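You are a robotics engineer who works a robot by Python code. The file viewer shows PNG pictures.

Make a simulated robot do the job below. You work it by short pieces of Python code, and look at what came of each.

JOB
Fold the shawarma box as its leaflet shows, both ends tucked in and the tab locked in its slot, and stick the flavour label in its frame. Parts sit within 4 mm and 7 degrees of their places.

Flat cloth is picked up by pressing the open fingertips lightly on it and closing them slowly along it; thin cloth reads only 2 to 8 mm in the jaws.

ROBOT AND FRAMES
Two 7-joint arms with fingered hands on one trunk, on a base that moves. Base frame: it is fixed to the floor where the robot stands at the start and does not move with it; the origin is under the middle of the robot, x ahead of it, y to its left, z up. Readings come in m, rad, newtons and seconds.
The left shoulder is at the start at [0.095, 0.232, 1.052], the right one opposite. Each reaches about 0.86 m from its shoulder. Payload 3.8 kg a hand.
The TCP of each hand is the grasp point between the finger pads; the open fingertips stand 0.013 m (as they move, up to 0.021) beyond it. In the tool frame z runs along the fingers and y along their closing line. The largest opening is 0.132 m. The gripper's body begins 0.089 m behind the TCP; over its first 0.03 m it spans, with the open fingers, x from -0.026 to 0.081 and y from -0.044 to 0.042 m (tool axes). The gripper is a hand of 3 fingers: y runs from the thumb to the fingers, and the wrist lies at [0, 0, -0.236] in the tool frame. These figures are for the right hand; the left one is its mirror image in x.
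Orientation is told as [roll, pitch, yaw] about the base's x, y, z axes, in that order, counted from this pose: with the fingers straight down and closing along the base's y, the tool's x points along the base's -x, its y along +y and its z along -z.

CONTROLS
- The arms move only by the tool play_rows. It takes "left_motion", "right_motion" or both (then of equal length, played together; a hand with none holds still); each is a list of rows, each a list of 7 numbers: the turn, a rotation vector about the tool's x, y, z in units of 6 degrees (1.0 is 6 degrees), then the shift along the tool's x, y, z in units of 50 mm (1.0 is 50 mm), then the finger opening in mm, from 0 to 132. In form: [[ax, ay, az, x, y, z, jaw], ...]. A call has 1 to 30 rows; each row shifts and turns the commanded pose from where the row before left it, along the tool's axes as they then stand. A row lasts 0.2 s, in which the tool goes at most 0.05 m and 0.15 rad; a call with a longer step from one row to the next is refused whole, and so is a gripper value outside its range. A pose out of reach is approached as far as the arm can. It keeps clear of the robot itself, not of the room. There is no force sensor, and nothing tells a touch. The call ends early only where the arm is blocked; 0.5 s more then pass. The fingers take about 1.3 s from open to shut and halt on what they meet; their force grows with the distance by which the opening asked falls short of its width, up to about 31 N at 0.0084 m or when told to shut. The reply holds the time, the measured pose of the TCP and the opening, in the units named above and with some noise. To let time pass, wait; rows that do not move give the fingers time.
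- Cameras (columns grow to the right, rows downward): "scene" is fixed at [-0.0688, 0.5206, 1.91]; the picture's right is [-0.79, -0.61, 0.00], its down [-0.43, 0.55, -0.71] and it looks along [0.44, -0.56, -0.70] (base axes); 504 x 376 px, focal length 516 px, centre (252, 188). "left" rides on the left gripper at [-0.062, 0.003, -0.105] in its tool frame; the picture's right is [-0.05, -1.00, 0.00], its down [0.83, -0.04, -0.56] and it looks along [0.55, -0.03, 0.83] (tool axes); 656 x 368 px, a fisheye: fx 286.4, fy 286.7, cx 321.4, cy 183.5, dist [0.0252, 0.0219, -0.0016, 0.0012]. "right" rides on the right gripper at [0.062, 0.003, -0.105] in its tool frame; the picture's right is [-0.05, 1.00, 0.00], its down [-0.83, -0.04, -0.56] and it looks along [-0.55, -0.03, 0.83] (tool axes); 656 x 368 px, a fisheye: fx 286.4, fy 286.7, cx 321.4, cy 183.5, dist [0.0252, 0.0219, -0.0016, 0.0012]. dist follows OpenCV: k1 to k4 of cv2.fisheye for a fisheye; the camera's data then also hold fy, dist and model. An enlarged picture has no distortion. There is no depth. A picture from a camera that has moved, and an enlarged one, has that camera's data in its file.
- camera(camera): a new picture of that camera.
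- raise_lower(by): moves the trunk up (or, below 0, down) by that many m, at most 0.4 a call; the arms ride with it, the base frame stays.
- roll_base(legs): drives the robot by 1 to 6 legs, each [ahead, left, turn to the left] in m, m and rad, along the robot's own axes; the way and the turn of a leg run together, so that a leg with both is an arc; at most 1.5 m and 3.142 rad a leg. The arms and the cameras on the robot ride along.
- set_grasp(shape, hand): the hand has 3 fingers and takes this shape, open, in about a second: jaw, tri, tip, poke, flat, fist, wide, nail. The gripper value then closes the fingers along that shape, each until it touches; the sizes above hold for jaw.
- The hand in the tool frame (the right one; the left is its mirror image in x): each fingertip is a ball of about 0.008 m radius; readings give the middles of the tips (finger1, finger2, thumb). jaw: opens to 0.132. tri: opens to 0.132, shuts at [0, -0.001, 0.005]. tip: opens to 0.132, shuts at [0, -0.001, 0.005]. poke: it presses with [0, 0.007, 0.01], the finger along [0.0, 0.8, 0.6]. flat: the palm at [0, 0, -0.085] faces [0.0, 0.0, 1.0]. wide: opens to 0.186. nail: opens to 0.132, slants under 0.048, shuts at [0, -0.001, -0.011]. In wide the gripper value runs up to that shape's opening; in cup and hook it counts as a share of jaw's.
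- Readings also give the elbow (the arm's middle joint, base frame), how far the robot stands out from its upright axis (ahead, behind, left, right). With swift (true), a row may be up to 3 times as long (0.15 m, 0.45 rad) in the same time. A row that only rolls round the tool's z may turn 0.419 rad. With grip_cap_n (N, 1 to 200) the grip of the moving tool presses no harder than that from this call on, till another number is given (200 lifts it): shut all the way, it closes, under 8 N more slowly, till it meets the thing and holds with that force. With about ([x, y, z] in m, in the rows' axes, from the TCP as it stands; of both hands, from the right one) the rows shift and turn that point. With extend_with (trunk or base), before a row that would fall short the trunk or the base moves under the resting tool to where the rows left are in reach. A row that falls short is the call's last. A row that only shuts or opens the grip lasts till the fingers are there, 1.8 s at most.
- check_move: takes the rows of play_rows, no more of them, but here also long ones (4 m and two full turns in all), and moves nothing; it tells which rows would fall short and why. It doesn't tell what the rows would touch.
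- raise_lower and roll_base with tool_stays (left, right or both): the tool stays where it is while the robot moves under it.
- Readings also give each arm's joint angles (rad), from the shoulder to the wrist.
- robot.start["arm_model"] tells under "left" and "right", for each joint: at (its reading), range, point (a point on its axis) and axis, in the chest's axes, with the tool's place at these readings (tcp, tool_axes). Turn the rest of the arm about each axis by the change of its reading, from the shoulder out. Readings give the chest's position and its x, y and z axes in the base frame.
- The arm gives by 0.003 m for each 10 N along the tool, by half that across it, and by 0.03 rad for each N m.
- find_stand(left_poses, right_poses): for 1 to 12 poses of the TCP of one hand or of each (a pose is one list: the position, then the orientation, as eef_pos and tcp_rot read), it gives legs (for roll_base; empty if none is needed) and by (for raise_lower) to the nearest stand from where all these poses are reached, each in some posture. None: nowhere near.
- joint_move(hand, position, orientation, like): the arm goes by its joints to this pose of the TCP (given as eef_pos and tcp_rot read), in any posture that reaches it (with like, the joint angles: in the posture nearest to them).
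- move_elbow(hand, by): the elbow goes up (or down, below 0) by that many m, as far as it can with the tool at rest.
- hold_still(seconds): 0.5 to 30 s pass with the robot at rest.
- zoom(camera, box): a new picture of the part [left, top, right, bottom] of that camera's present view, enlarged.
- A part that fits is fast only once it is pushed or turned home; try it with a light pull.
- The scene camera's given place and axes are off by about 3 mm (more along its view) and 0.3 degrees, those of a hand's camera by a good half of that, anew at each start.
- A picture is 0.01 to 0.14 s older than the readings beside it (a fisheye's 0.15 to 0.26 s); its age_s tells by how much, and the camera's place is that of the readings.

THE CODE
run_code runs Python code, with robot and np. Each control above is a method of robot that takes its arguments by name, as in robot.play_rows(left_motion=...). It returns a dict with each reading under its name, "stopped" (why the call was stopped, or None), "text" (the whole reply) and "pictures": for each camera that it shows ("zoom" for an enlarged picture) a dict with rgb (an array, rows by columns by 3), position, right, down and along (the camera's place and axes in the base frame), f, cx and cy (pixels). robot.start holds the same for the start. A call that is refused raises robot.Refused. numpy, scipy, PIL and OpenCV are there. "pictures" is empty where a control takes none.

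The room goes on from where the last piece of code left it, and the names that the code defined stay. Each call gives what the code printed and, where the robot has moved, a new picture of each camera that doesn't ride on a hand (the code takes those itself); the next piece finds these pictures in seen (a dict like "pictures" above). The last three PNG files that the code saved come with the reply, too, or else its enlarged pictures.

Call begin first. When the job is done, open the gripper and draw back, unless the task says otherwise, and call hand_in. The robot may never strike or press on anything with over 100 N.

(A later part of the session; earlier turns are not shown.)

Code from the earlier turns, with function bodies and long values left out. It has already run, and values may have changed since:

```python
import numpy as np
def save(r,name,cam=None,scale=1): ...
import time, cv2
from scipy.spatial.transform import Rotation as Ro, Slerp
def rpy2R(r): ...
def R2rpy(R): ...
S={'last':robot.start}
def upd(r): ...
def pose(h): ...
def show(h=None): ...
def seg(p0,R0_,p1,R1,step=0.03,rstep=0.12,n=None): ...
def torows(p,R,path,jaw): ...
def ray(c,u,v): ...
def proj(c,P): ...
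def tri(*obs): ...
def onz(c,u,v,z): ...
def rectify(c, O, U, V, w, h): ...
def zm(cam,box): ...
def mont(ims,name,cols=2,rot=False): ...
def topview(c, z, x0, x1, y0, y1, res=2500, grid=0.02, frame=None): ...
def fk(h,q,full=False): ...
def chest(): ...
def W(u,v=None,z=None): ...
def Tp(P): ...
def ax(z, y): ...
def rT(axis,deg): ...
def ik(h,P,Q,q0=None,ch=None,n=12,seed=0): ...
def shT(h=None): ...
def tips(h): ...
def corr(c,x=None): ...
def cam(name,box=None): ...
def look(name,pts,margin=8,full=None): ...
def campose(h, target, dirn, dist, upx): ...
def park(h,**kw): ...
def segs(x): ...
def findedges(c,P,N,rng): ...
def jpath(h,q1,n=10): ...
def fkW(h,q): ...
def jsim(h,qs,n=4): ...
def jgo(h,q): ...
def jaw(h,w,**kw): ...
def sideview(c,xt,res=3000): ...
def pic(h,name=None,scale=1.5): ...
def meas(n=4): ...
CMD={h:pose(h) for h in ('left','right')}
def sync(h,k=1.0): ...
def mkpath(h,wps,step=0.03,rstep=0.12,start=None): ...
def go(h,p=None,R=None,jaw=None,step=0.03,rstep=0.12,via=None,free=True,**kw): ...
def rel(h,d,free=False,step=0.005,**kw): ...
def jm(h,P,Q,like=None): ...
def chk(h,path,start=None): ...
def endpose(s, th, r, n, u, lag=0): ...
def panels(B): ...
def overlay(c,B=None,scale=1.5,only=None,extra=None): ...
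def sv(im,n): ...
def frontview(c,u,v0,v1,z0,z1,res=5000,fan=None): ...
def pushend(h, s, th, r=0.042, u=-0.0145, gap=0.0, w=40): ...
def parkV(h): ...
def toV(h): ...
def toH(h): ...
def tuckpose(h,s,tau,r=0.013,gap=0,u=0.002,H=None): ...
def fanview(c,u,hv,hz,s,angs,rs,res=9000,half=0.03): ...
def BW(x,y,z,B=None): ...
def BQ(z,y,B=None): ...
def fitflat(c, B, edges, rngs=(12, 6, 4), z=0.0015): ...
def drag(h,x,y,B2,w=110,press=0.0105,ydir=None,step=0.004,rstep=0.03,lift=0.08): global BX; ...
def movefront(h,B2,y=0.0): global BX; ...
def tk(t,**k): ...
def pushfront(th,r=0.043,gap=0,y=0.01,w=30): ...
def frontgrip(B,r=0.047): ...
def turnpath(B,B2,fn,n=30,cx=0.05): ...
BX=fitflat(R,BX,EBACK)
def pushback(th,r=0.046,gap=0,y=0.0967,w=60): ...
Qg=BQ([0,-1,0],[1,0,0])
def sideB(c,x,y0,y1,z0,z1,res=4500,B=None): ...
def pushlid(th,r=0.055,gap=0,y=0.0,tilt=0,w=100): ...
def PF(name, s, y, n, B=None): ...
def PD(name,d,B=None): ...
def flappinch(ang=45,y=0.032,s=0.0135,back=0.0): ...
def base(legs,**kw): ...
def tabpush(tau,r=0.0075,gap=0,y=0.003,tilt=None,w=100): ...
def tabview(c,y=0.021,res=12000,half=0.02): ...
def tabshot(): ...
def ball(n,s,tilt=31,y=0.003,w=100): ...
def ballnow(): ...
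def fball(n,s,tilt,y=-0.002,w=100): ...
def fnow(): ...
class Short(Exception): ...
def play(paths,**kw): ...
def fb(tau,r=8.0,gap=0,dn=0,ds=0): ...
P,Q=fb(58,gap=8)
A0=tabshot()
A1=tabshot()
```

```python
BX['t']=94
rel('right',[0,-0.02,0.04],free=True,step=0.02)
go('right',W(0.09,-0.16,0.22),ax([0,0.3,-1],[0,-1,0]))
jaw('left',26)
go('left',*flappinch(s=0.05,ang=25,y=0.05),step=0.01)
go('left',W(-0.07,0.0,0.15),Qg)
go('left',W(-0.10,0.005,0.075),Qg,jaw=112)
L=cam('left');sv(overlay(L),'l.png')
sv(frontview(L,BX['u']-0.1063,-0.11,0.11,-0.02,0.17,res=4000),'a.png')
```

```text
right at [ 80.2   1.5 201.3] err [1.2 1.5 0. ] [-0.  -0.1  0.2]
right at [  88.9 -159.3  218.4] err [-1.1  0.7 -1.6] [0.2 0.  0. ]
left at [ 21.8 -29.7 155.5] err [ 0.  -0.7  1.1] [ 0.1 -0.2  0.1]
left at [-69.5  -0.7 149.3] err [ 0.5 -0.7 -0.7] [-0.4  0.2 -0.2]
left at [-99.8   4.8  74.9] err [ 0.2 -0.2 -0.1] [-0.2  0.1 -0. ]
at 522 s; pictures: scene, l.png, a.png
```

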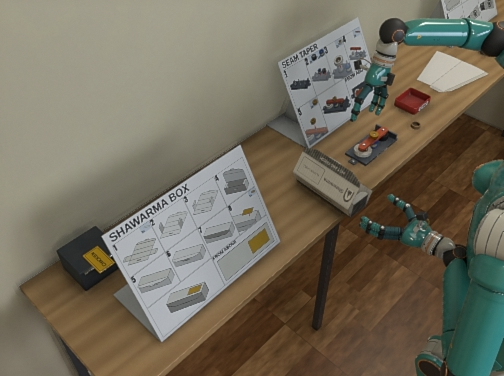

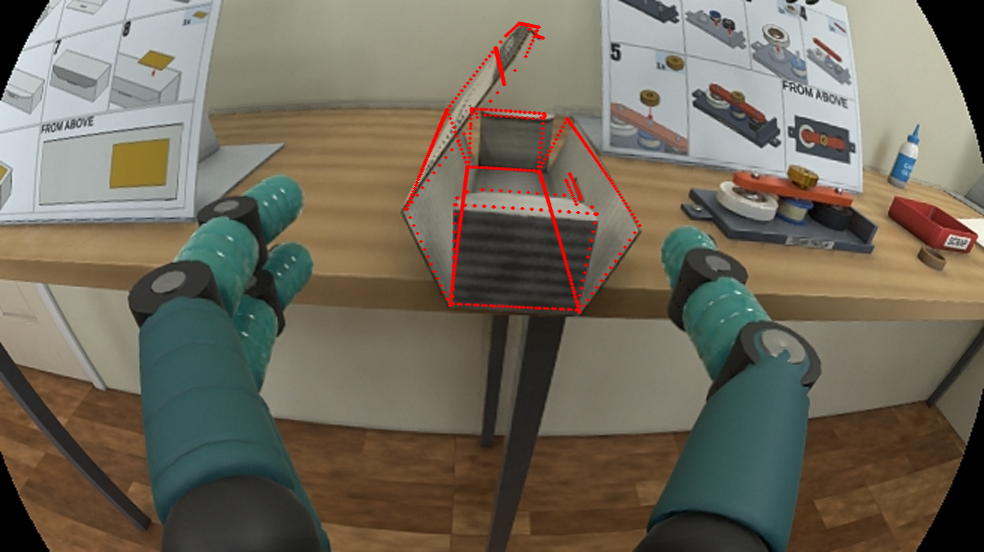

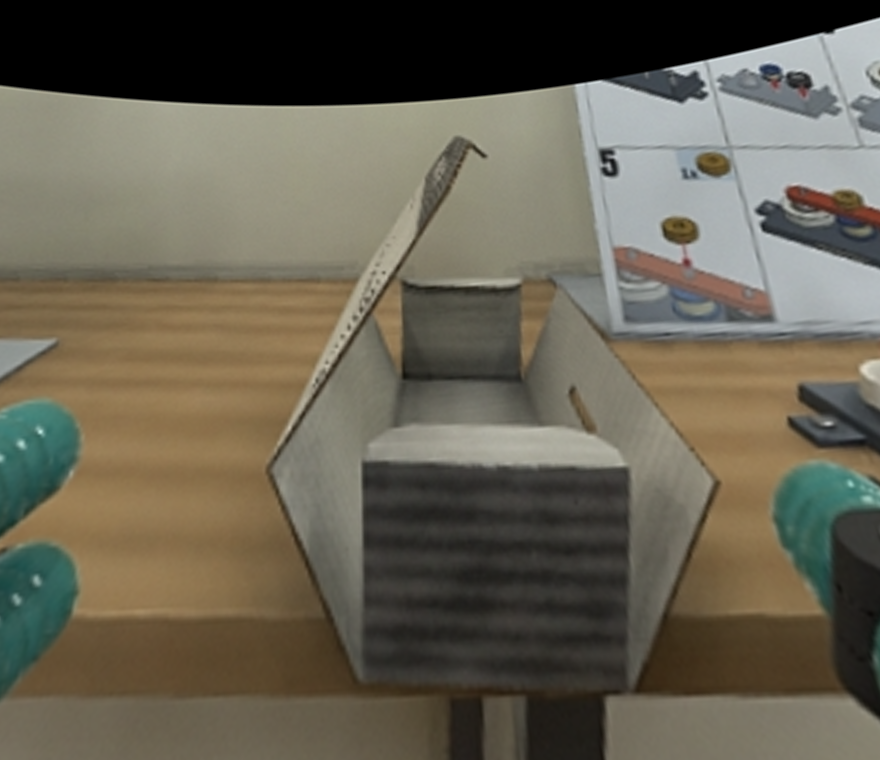

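```python
BX.update(u=0.0755,v=-0.018,yaw=88.0,b=67,f=67)
Qg=BQ([0,-1,0],[1,0,0]); GY,GZ=0.088,0.0225
go('left',BW(0.0025,0.14,GZ),Qg,step=0.015)
go('left',BW(0.0025,GY,GZ),step=0.01)
jaw('left',100,grip_cap_n=14); print(np.round(tips('left')*1000,1).tolist(),S['last']['left_gripper_width'])
pic('left','a.png')
jaw('left',0); upd(robot.hold_still(seconds=1)); print(np.round(tips('left')*1000,1).tolist(),S['last']['left_gripper_width'])
L=pic('left')
```

```text
left at [-64.4 -10.3  23.2] err [-0.1  0.3  0.7] [-0.1  0.2  0. ]
left at [-11.6 -11.1  22.3] err [ 0.7  1.3 -0.2] [-0.  0.  0.]
[[-4.7, 45.2, 33.6], [-4.6, 44.8, 9.7], [-10.3, -70.7, 22.4]] 0.097
[[-5.1, 25.6, 34.9], [-5.4, 24.9, 10.7], [-9.4, -55.2, 22.7]] 0.065
at 528 s; pictures: scene, a.png, l.png
```

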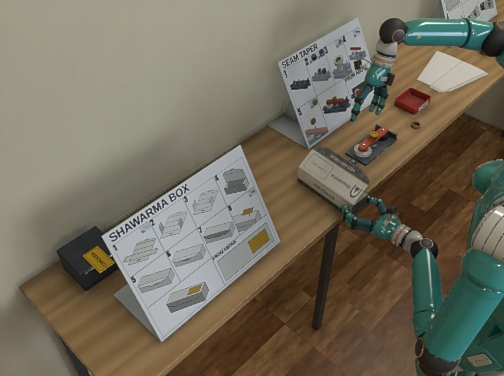

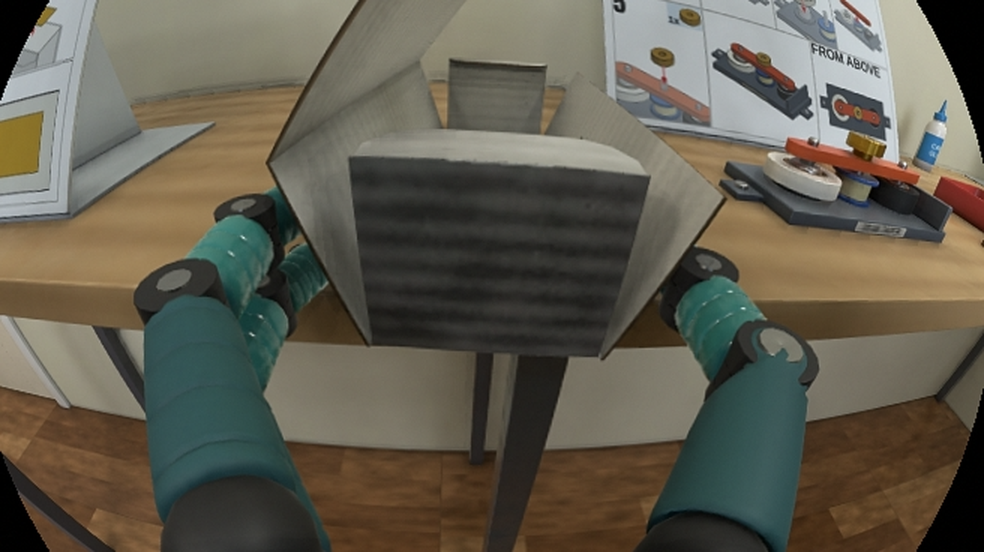

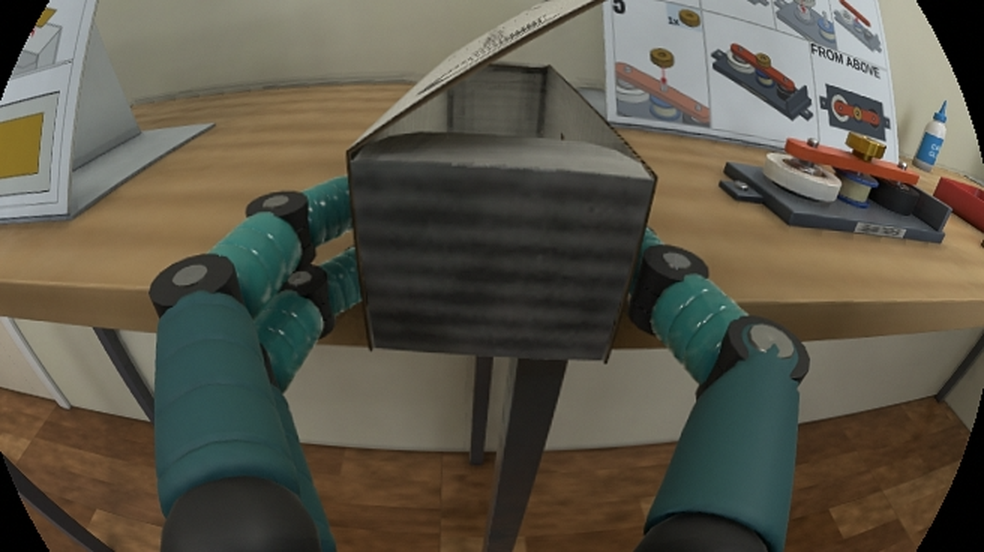

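```python
BX.update(u=0.0755,v=-0.0175,yaw=88.3,b=90,f=90,l=56,p=0)
go('right',*campose('right',(0.08,-0.04,0.05),(0,1,-0.75),0.22,(0,-0.5,-1)),jaw=132)
upd(robot.hold_still(seconds=0.5))
R=cam('right');L=cam('left')
Rz=look('right',np.array([BW(x,y,z) for x in(-.06,.04) for y in (-.115,.115) for z in (0,.12)]),full=R)
sv(overlay(Rz,scale=1.5),'a.png'); sv(overlay(L,only=['f','b','l','eR']),'l.png')
```

```text
right at [  80.1 -121.6  104.5] err [0.7 0.8 0.6] [-0.2  0.1  0. ]
at 532 s; pictures: scene, a.png, l.png
```

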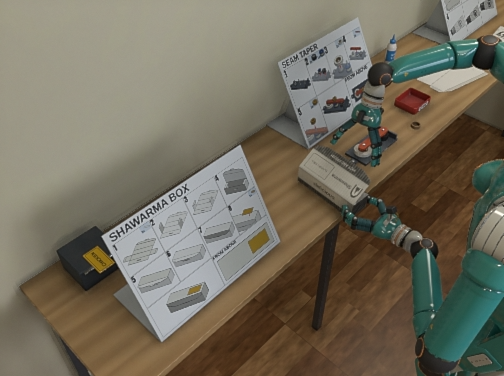

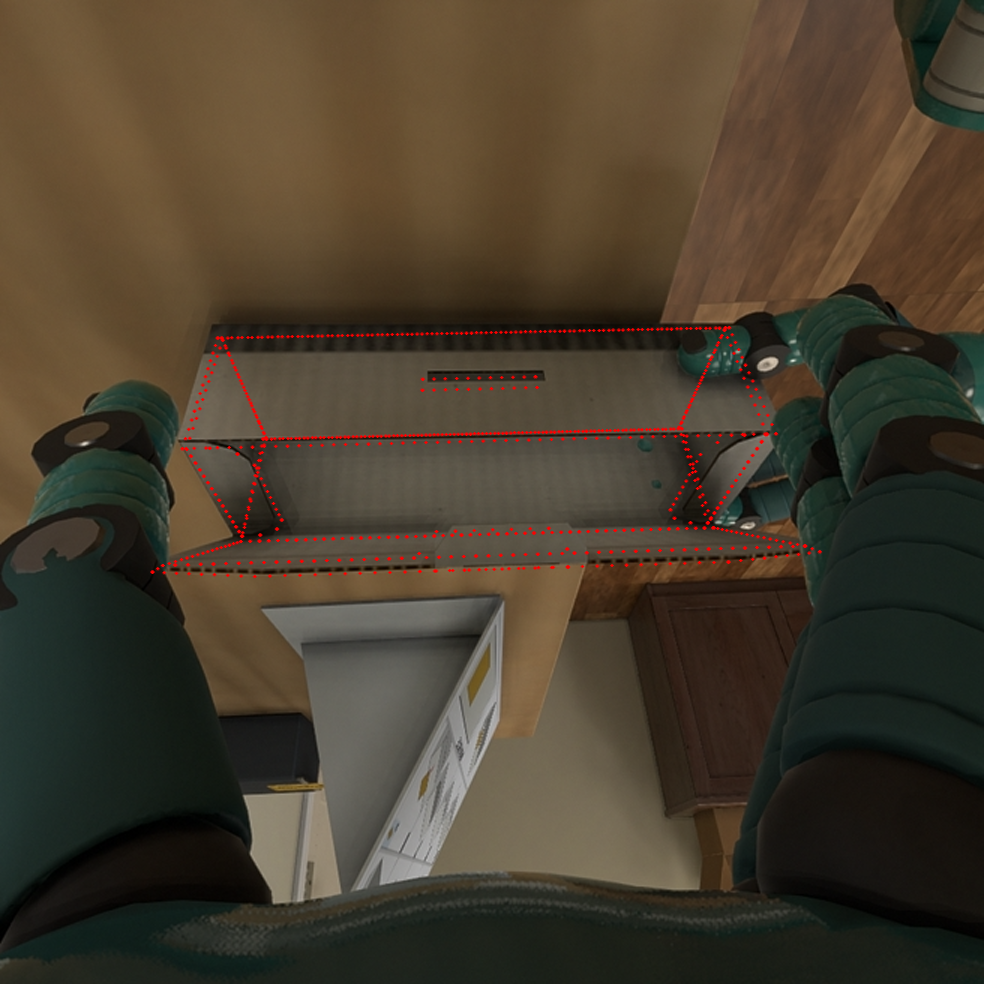

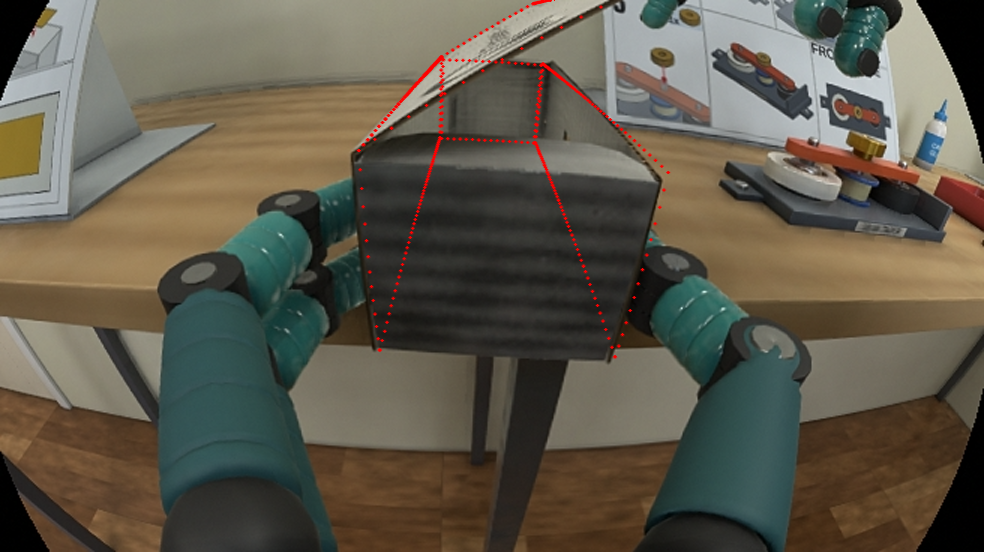

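```python
BX.update(u=0.0748,v=-0.0191,yaw=86.8,z=-0.0007)
WC=30
def closepose(lam,phi,r=0.019,gap=0,press=0.001,HZ=0.0562,tiltmin=0):
    t=np.radians(lam); d=np.array([-np.sin(t),0,np.cos(t)])
    Hf=np.array([0.0345,0,HZ])+0.0701*d
    t2=np.radians(lam+phi); d2=np.array([-np.sin(t2),0,np.cos(t2)]); n2=np.array([np.cos(t2),0,np.sin(t2)])
    F=Hf+r*d2+(0.009+gap)*n2
    D=WC/1000+0.017; zt=HZ+0.0088-press
    a=max(np.radians(tiltmin),np.arcsin(np.clip((zt-F[2])/D,-1,1))-0.001/D)
    Q=BQ([np.sin(a),0,-np.cos(a)],[-np.cos(a),0,-np.sin(a)])
    return BW(*F)-Q@np.array([0,WC/2000+0.008,0.005]),Q
P,Q=closepose(54,0,gap=0.012)
chk('right',[(P+[0,0,0.03],Q),(P,Q),closepose(90,0),closepose(90,45),closepose(90,90)])
go('right',P,Q,jaw=WC,via=[(W(0.08,-0.13,0.19),ax([0,0.3,-1],[-0.5,-1,0])),(P+[0,0,0.03],Q)],step=0.02)
print(np.round(tips('right')*1000,1).tolist())
play({'right':[closepose(54,0,gap=0.005)]+[closepose(t,0) for t in np.arange(56,89,4)]+[closepose(90,0)]},free=False)
print(np.round(tips('right')*1000,1).tolist())
L=pic('left');pic('right')
```

```text
['every row is in reach', 'right fingertips at the last pose, as now bent (base frame): [[0.411, -0.582, 0.81], [0.387, -0.578, 0.81], [0.419, -0.458, 0.894]]']
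right at [ 73.7 -20.  130.7] err [-0.9  1.4  0.1] [ 0.   0.2 -0.1]
[[84.4, -43.3, 125.8], [60.8, -42.4, 126.1], [74.9, 3.7, 126.3]]
right at [ 72.4 -50.2  72.5] err [-0.6  0.5  2.3] [ 0.3  0.1 -0.1]
[[83.1, -73.5, 67.5], [59.5, -72.6, 67.8], [73.6, -26.5, 68.2]]
at 538 s; pictures: scene, l.png, r.png
```

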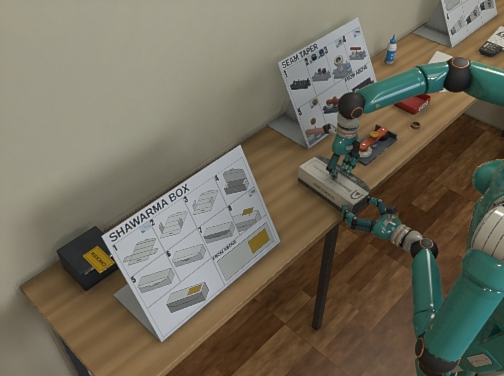

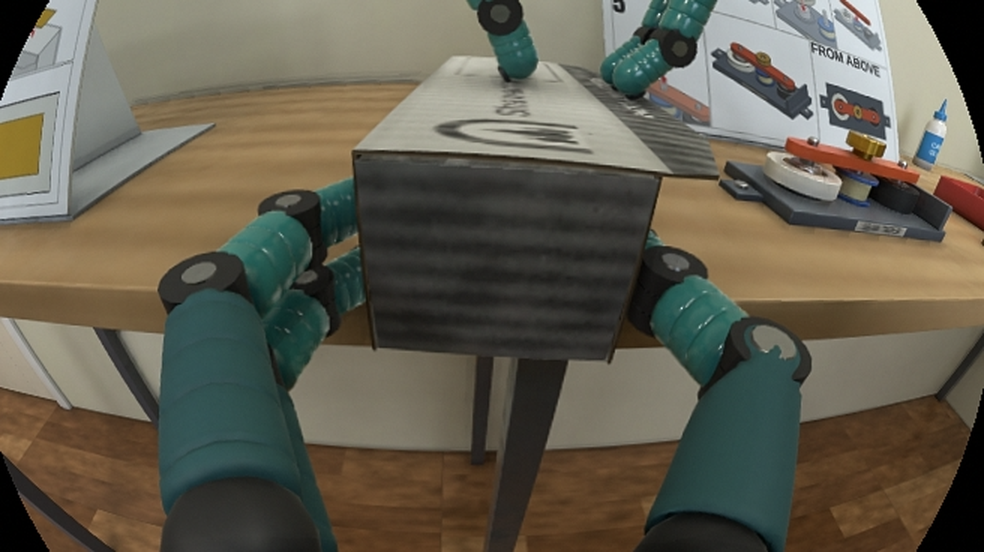

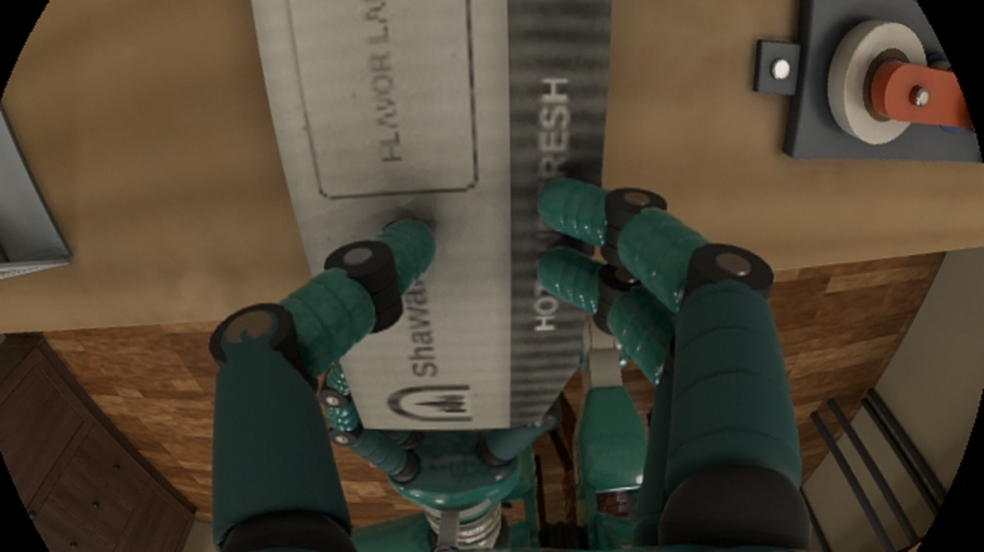

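```python
play({'right':[closepose(90,p,press=0.0) for p in np.arange(4,65,5)]},free=False)
print(np.round(tips('right')*1000,1).tolist())
L=cam('left');R=cam('right')
slotpts=np.array([BW(x,y,z) for x in(-.06,-.03) for y in (-.03,.03) for z in (0.02,.06)])
Lz=look('left',slotpts,full=L);Rz=look('right',slotpts,full=R)
mont([Lz['rgb'],Rz['rgb']],'a.png'); sv(overlay(L,dict(BX,l=90,p=64),only=['p','t','slot']),'l.png');sv(overlay(R,dict(BX,l=90,p=64),only=['p','t','slot']),'r.png')
```

```text
right at [ 72.4 -53.8  59. ] err [-0.5 -1.1  1.2] [-0.1 -0.3 -0.1]
[[82.9, -73.4, 42.6], [59.8, -71.7, 44.5], [73.6, -30.7, 65.6]]
at 541 s; pictures: scene, a.png, l.png, r.png
```

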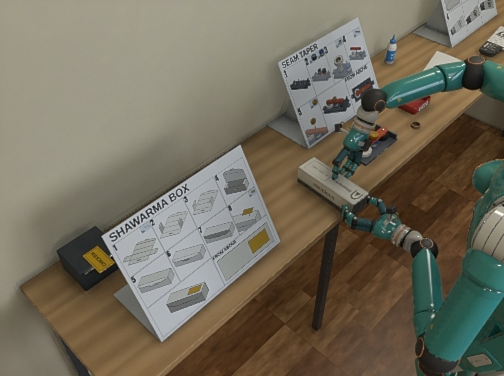

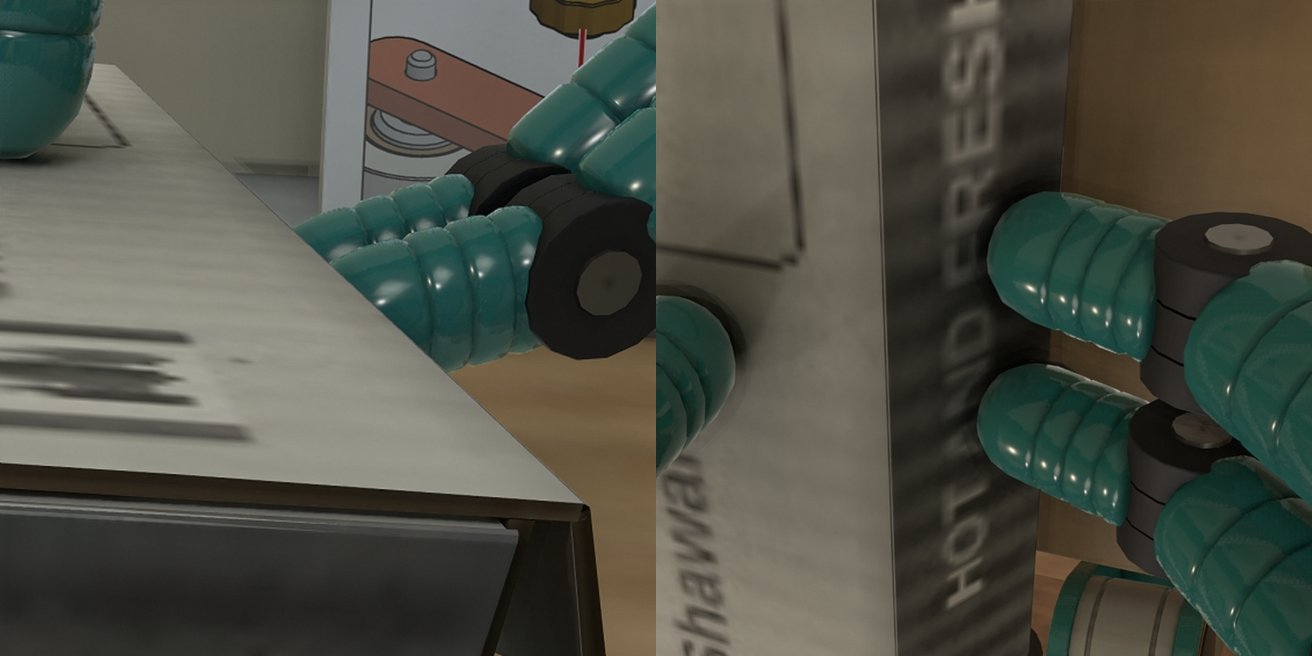

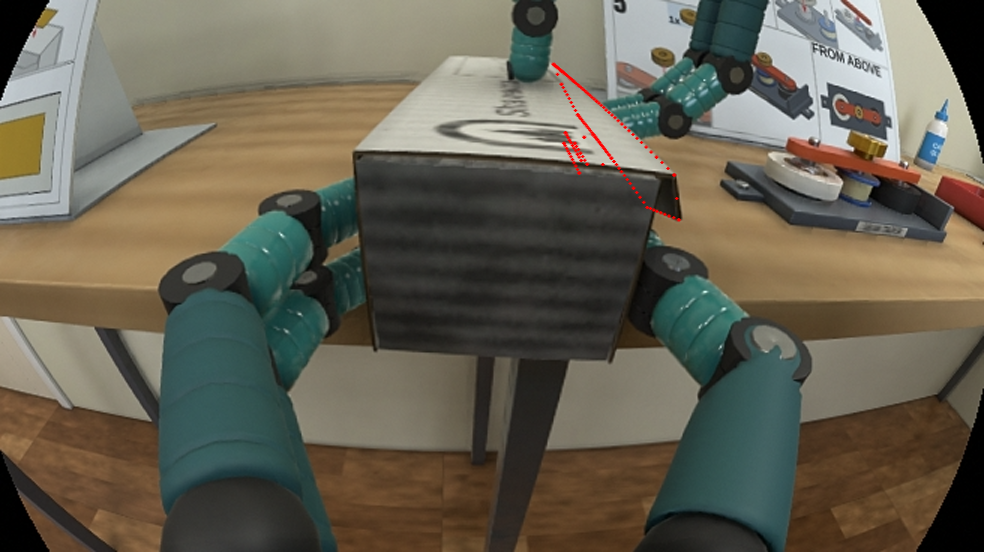

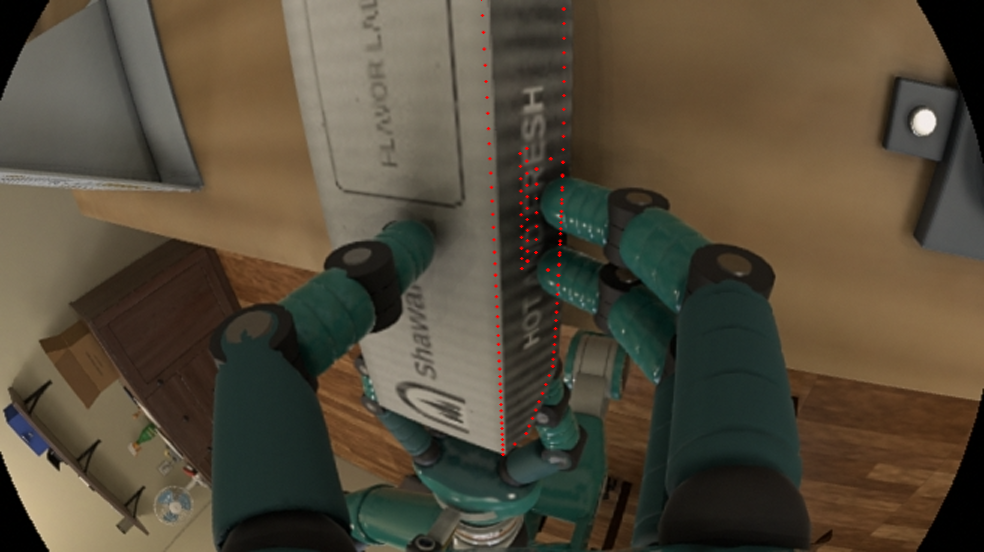

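```python
endpts=np.array([BW(x,0.1063,z) for x in(-.055,-.02) for z in (0.03,.065)])
def flapview():
    c=look('left',endpts); O=BW(-0.015,0.1063,0.068); return rectify(c,O,BW(-0.06,0.1063,0.068)-O,np.array([0,0,-0.045]),450,450)
ims=[flapview()]
for ps in ((68,72,75,75),(78,81,83,83)):
    play({'right':[closepose(90,p,press=0.0) for p in ps]},free=False); print(np.round(tips('right')*1000,1).tolist())
    ims.append(flapview())
mont(ims,'a.png',cols=3); pic('right')
```

```text
right at [ 74.4 -53.   56.9] err [ 1.3 -2.   0.7] [-0.4 -0.2 -0.1]
[[86.0, -70.9, 41.8], [61.8, -69.9, 41.2], [75.4, -30.3, 65.1]]
right at [ 72.7 -50.7  57.2] err [-0.4 -1.3  2. ] [-0.3 -0.1 -0.3]
[[84.3, -67.9, 41.3], [60.1, -66.8, 40.8], [73.8, -28.4, 66.4]]
at 544 s; pictures: scene, a.png, r.png
```

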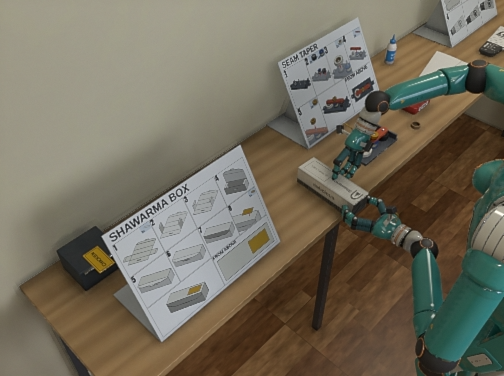

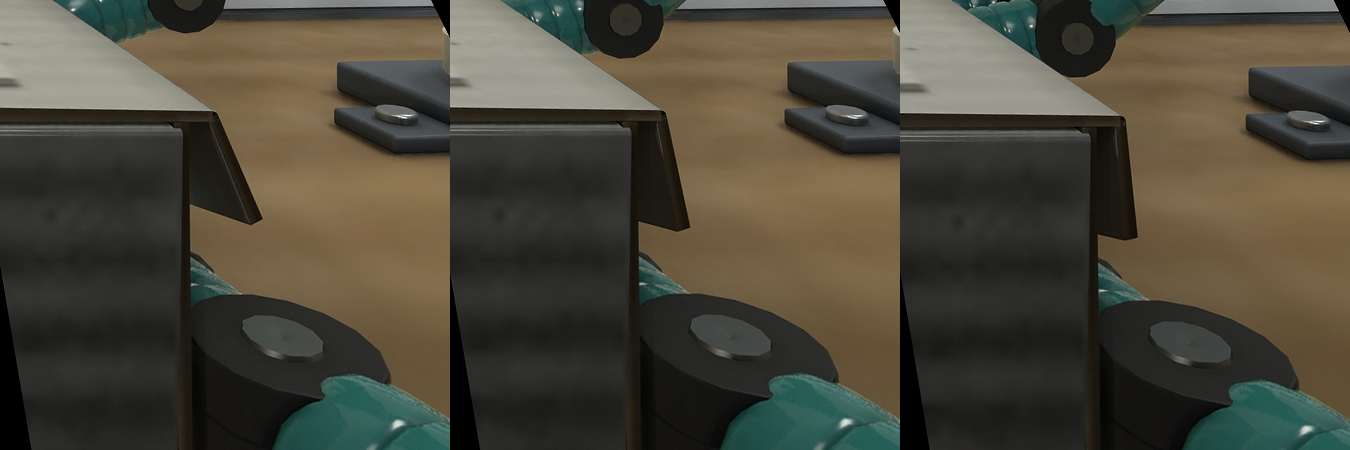

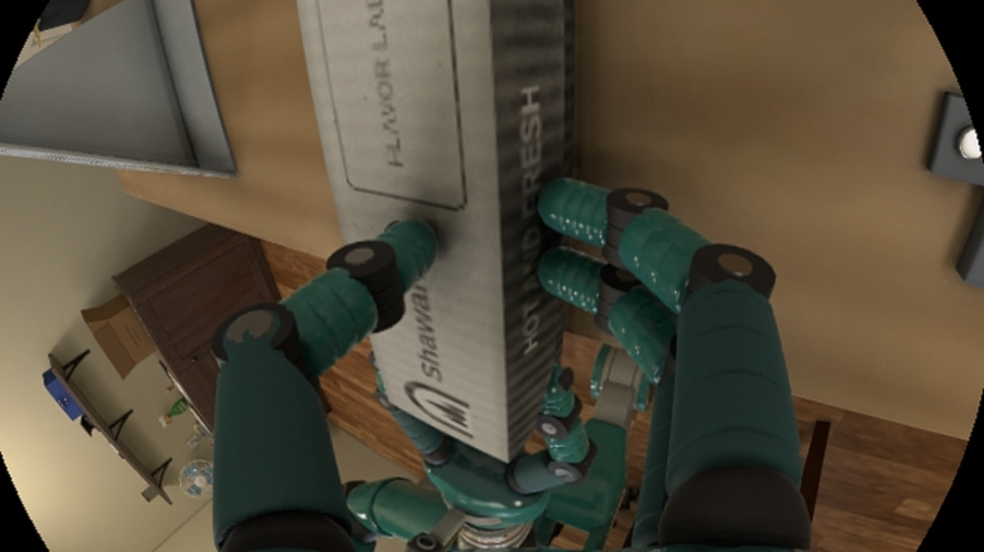

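```python
ims=[]
for ps in ((86,89,91,91),(94,97,99,99),(101,104,104)):
    play({'right':[closepose(90,p,press=0.0) for p in ps]},free=False); print(np.round(tips('right')*1000,1).tolist())
    ims.append(flapview())
mont(ims,'a.png',cols=3); pic('right');pic('left')
```

```text
right at [ 73.8 -49.   54.9] err [ 0.6 -1.6  0.5] [-0.1  0.1 -0. ]
[[85.5, -65.6, 38.3], [61.3, -64.6, 37.9], [74.9, -27.1, 64.9]]
right at [ 74.1 -48.5  55.6] err [ 0.7 -3.3  1.8] [-0.2 -0.1 -0.1]
[[84.9, -62.8, 36.8], [61.6, -63.6, 38.1], [75.1, -26.9, 66.2]]
right at [ 74.  -46.8  54.2] err [ 0.5 -3.2  0.6] [-0.3 -0.3 -0.3]
[[85.0, -62.3, 36.1], [61.5, -61.7, 36.5], [75.8, -24.7, 64.3]]
at 546 s; pictures: scene, a.png, r.png, l.png
```

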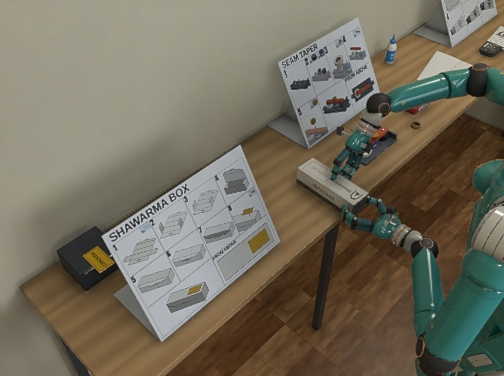

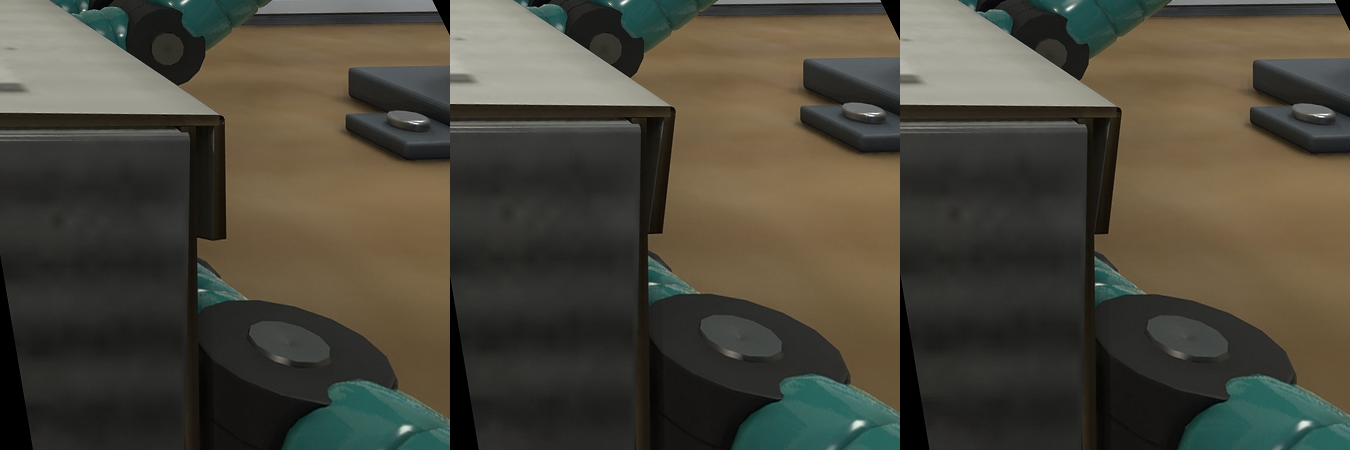

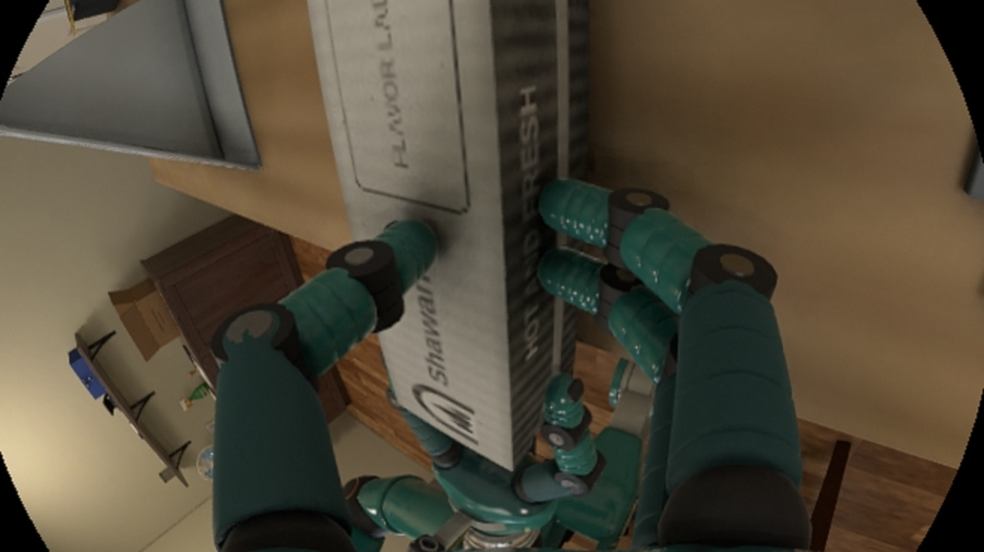

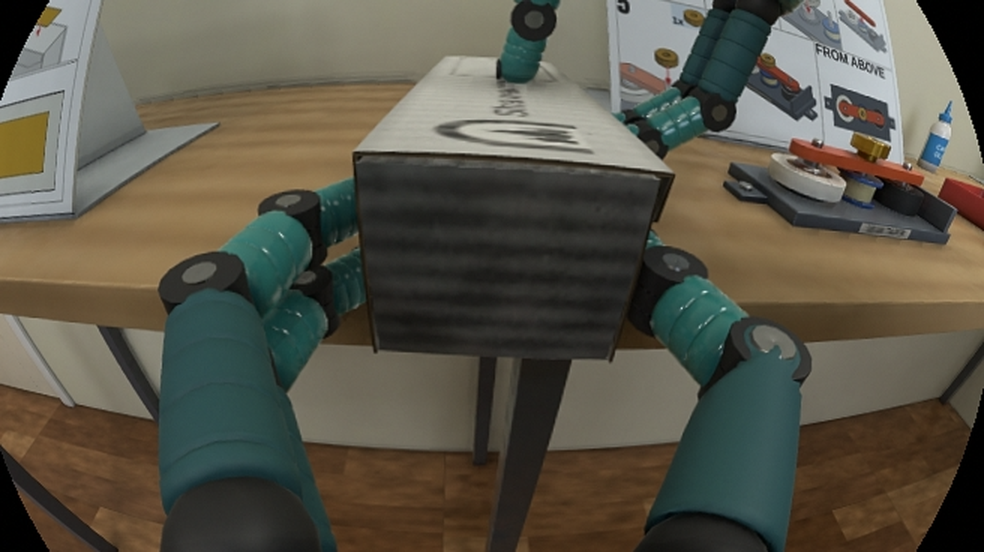

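```python
play({'right':[closepose(90,p,press=0.0) for p in (101,100)]},free=False)
for i in range(2): upd(robot.hold_still(seconds=30))
ims=[flapview()]
play({'right':[closepose(90,p,press=0.0) for p in (95,90,85,80,75,70,65,60)]},free=False); print(np.round(tips('right')*1000,1).tolist())
upd(robot.hold_still(seconds=1))
ims.append(flapview())
mont(ims,'a.png',cols=3); pic('right')
```

```text
right at [ 73.9 -47.   53.9] err [ 0.5 -2.1  0.1] [ 0.2 -0.3 -0.3]
right at [ 72.7 -51.8  59.2] err [-0.2  1.4  0.7] [ 0.1 -0.1  0.1]
[[84.1, -71.5, 45.0], [60.1, -70.1, 45.2], [73.9, -27.3, 65.4]]
at 610 s; pictures: scene, a.png, r.png
```

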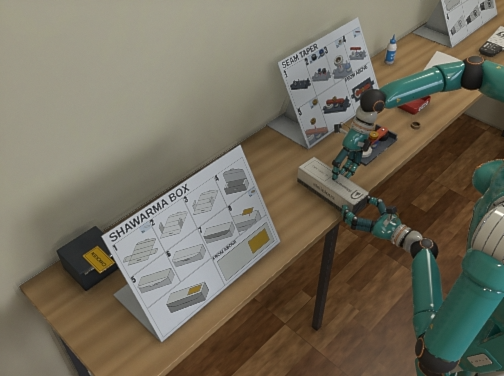

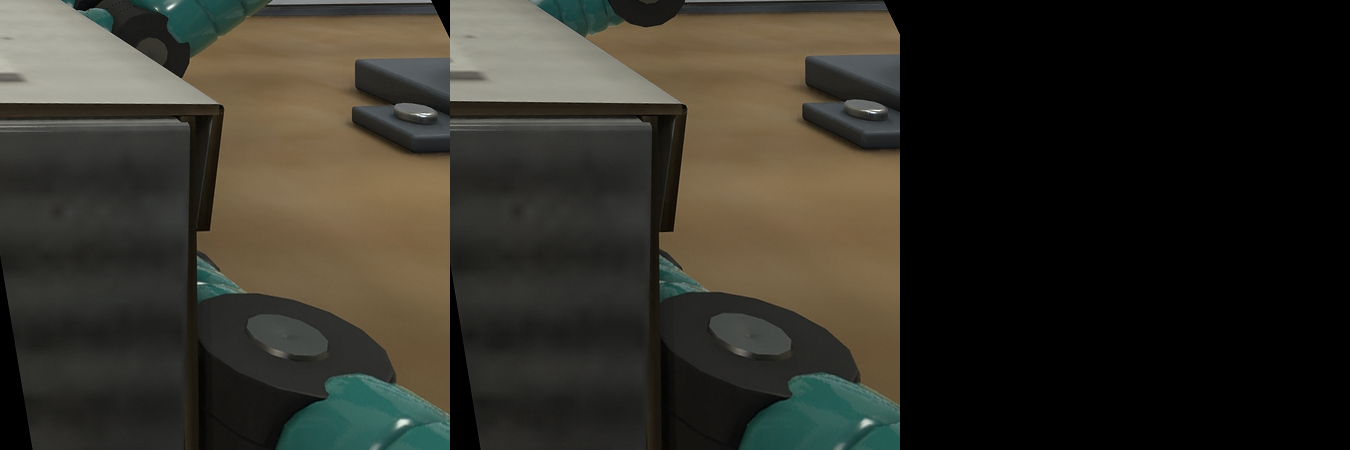

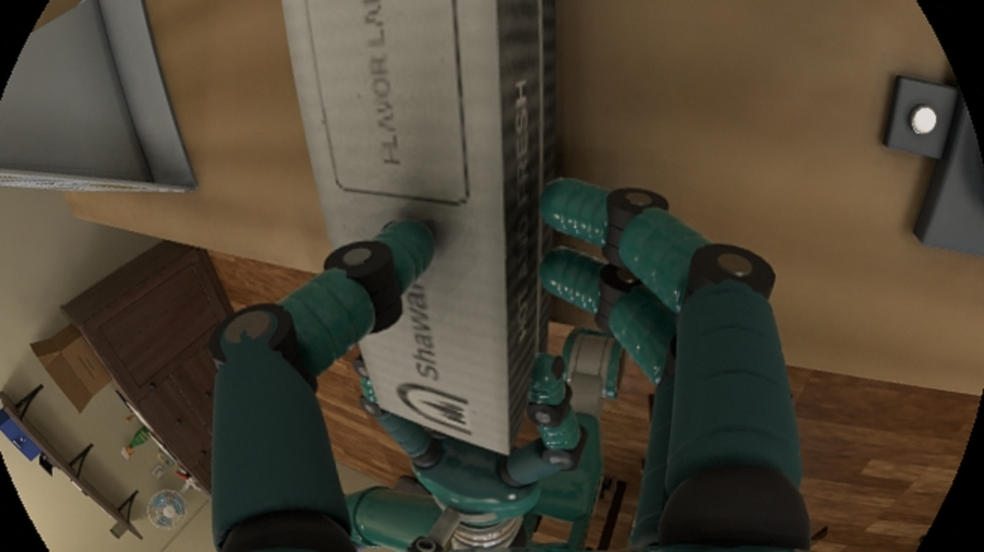

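```python
rel('right',[0,-0.004,0.008],step=0.003); rel('right',[0,-0.03,0.05],free=True,step=0.02)
ims=[flapview()]
jaw('left',80); jaw('left',105); upd(robot.hold_still(seconds=1)); print(S['last']['left_gripper_width'])
ims.append(flapview()); mont(ims,'a.png')
go('left',BW(0.0,0.16,0.03),step=0.012)
BX.update(l=90,p=92)
go('right',*campose('right',(0.075,-0.04,0.035),(0,1,-0.5),0.22,(0,-0.5,-1)),jaw=132)
upd(robot.hold_still(seconds=0.5))
R=cam('right');Rz=look('right',np.array([BW(x,y,z) for x in(-.04,.04) for y in (-.115,.115) for z in (0,.07)]),full=R)
sv(sideB(Rz,-0.0355,-0.13,0.13,-0.015,0.10),'b.png'); pic('left')
```

```text
right at [ 72.2 -57.1  66.3] err [-0.7  0.1 -0.2] [-0.  -0.1  0.1]
right at [ 72.8 -89.2 115.1] err [-0.1 -2.  -1.4] [-0.  -0.1  0.1]
0.1052
left at [-85.8 -10.6  31.1] err [-0.9 -0.4  1.1] [ 0.   0.  -0.1]
right at [  74.4 -130.9   73.9] err [ 0.1 -0.2  0.6] [ 0.3 -0.3 -0.3]
at 621 s; pictures: scene, a.png, b.png, l.png
```

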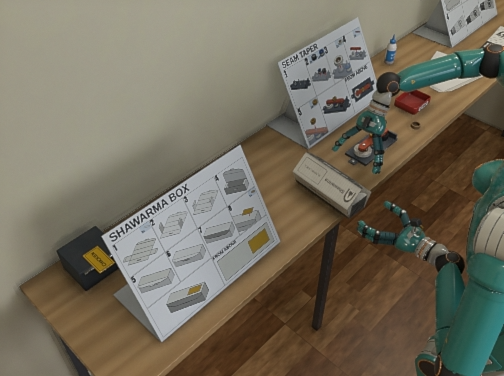

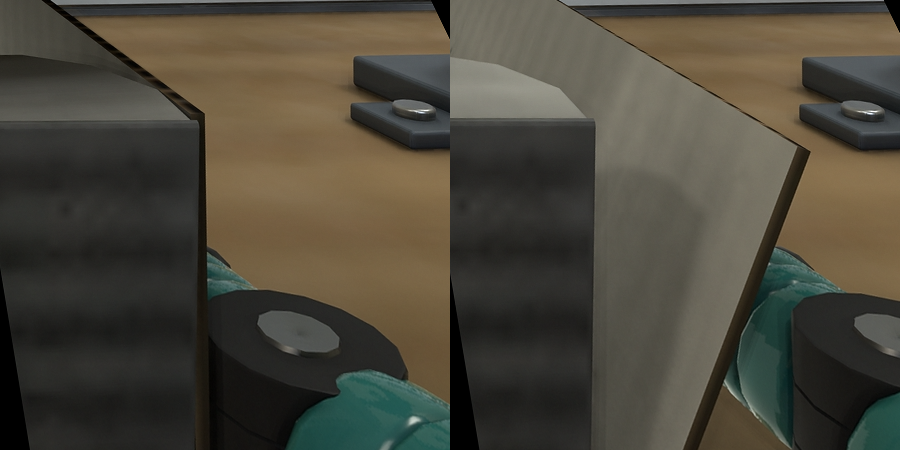

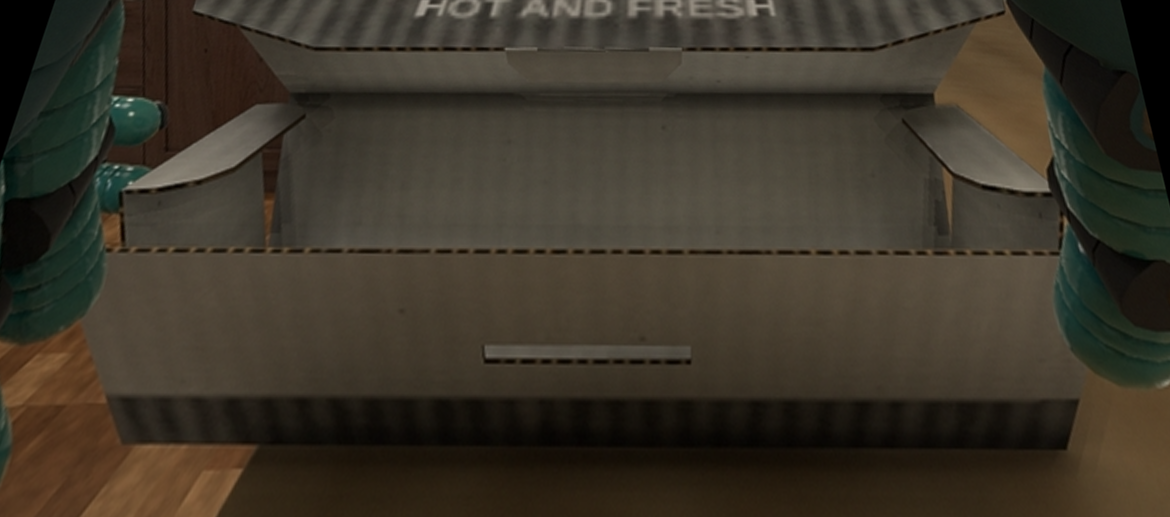

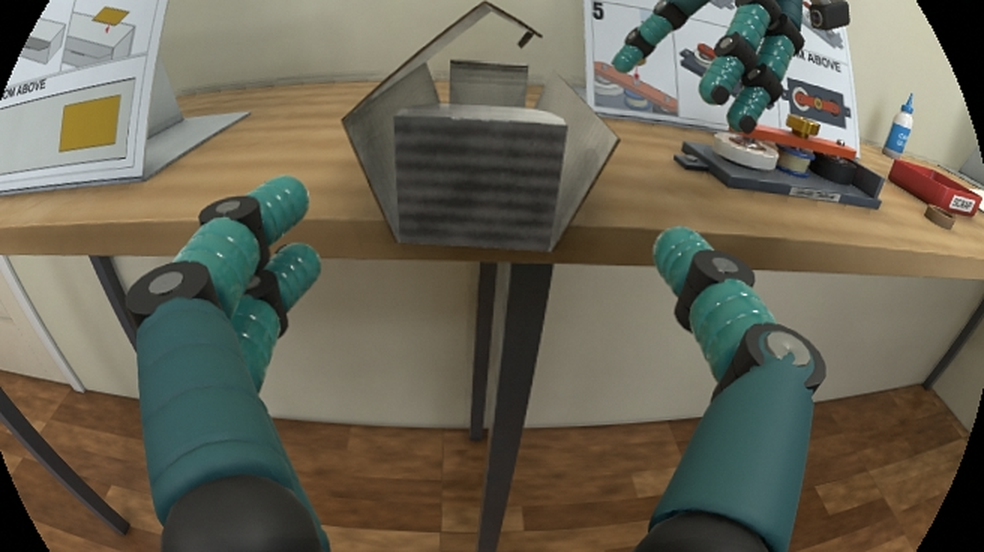

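```python
go('right',W(0.09,-0.17,0.20),ax([0,0.3,-1],[0,-1,0]),jaw=30,via=[(CMD['right'][0]+[0,0,0.1],None)])
go('left',W(-0.09,-0.018,0.045),BQ([0,-1,0],[1,0,0]),jaw=132)
L=cam('left');Lz=look('left',np.array([BW(x,0.1063,z) for x in(-.065,.065) for z in (0,.115)]),full=L)
def endview(c,y=0.1063,res=6000,B=None):
    B=B or BX;O=BW(0.075,y,0.125,B); return rectify(c,O,BW(-0.075,y,0.125,B)-O,np.array([0,0,-0.135]),int(.15*res),int(.135*res))
sv(endview(Lz),'a.png'); sv(endview(Lz,y=0.021),'b.png')
```

```text
right at [  89.9 -169.6  201.4] err [-0.1  0.4  1.4] [-0.  -0.2  0.5]
left at [-91.  -17.7  45. ] err [-1.   0.3  0. ] [ 0.4 -0.1 -0.1]
at 626 s; pictures: scene, a.png, b.png
```

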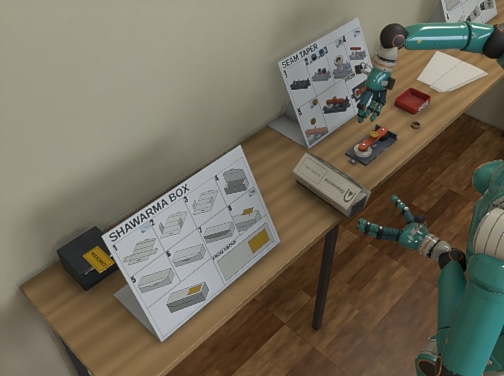

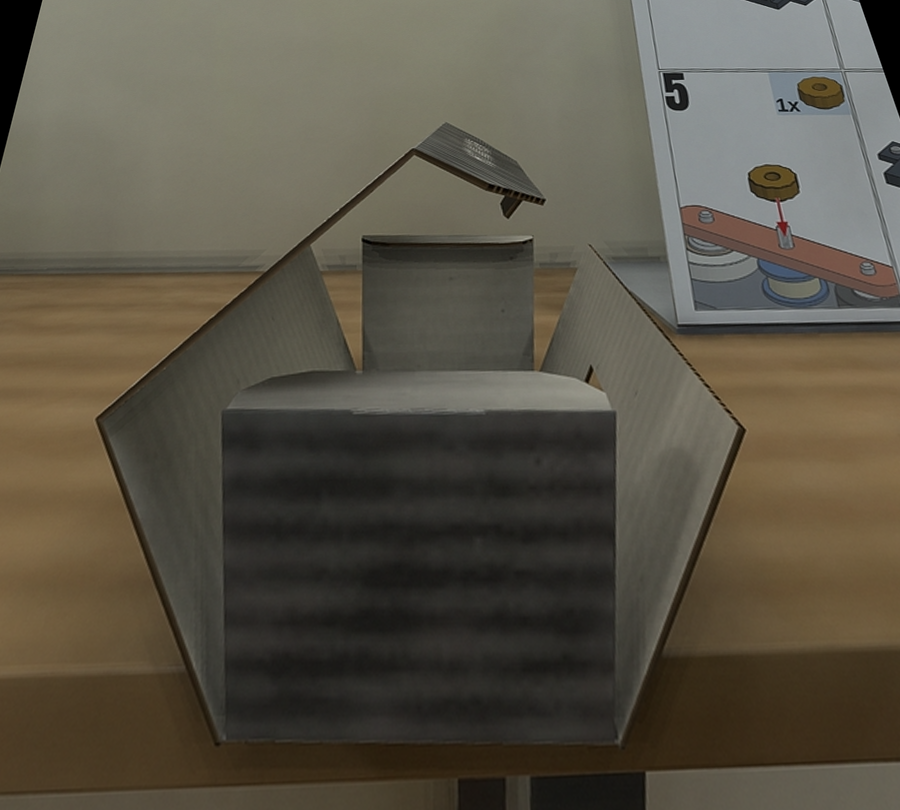

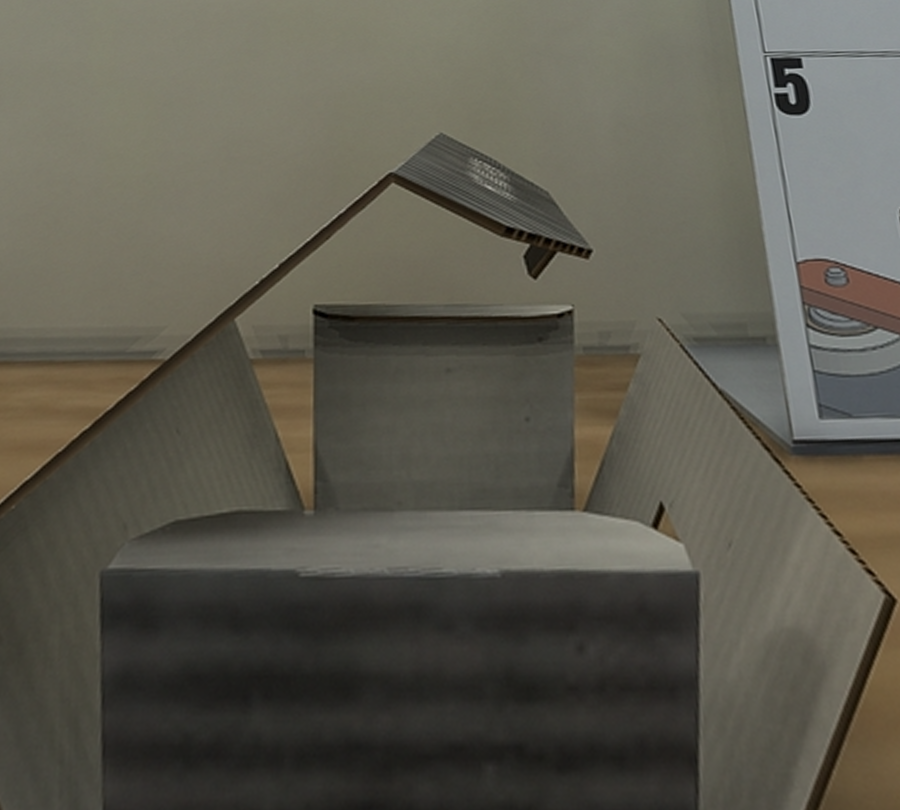

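```python
BX.update(u=0.0765,v=-0.009,yaw=89.5,b=69.8,f=69,l=69.6,p=67,t=97,z=0.0)
def lidpinch(y=0.094,s=0.049,n=0.0,back=0.0):
    z=PD('l',[0,-1,0]); yv=PD('l',[0,0,-1]); Q=np.c_[np.cross(yv,z),yv,z]@Ro.from_rotvec([-np.radians(4),0,0]).as_matrix()
    return PF('l',s,y,n)-Q[:,2]*0.005-z*back,Q
chk('left',[lidpinch(back=0.04),lidpinch()])
go('left',*lidpinch(back=0.04,n=-0.003),jaw=14,via=[(W(-0.08,0.0,0.08),None)],step=0.02)
L=cam('left');sv(overlay(L,only=['b','l','p','tL','f']),'l.png')
go('right',*campose('right',(0.03,-0.0,0.085),(0,1,-0.35),0.22,(0,-0.5,-1)),jaw=132)
R=cam('right');sv(overlay(R),'r.png')
```

```text
['every row is in reach', 'left fingertips at the last pose, as now bent (base frame): [[0.325, -0.418, 0.953], [0.327, -0.4, 0.937], [0.324, -0.506, 0.832]]']
left at [-61.3  11.7  89.4] err [1.  1.1 1.5] [ 0.1 -0.1 -0. ]
right at [ 28.9 -94.  111.1] err [-0.5  0.8 -0.4] [0.1 0.1 0.1]
at 632 s; pictures: scene, l.png, r.png
```

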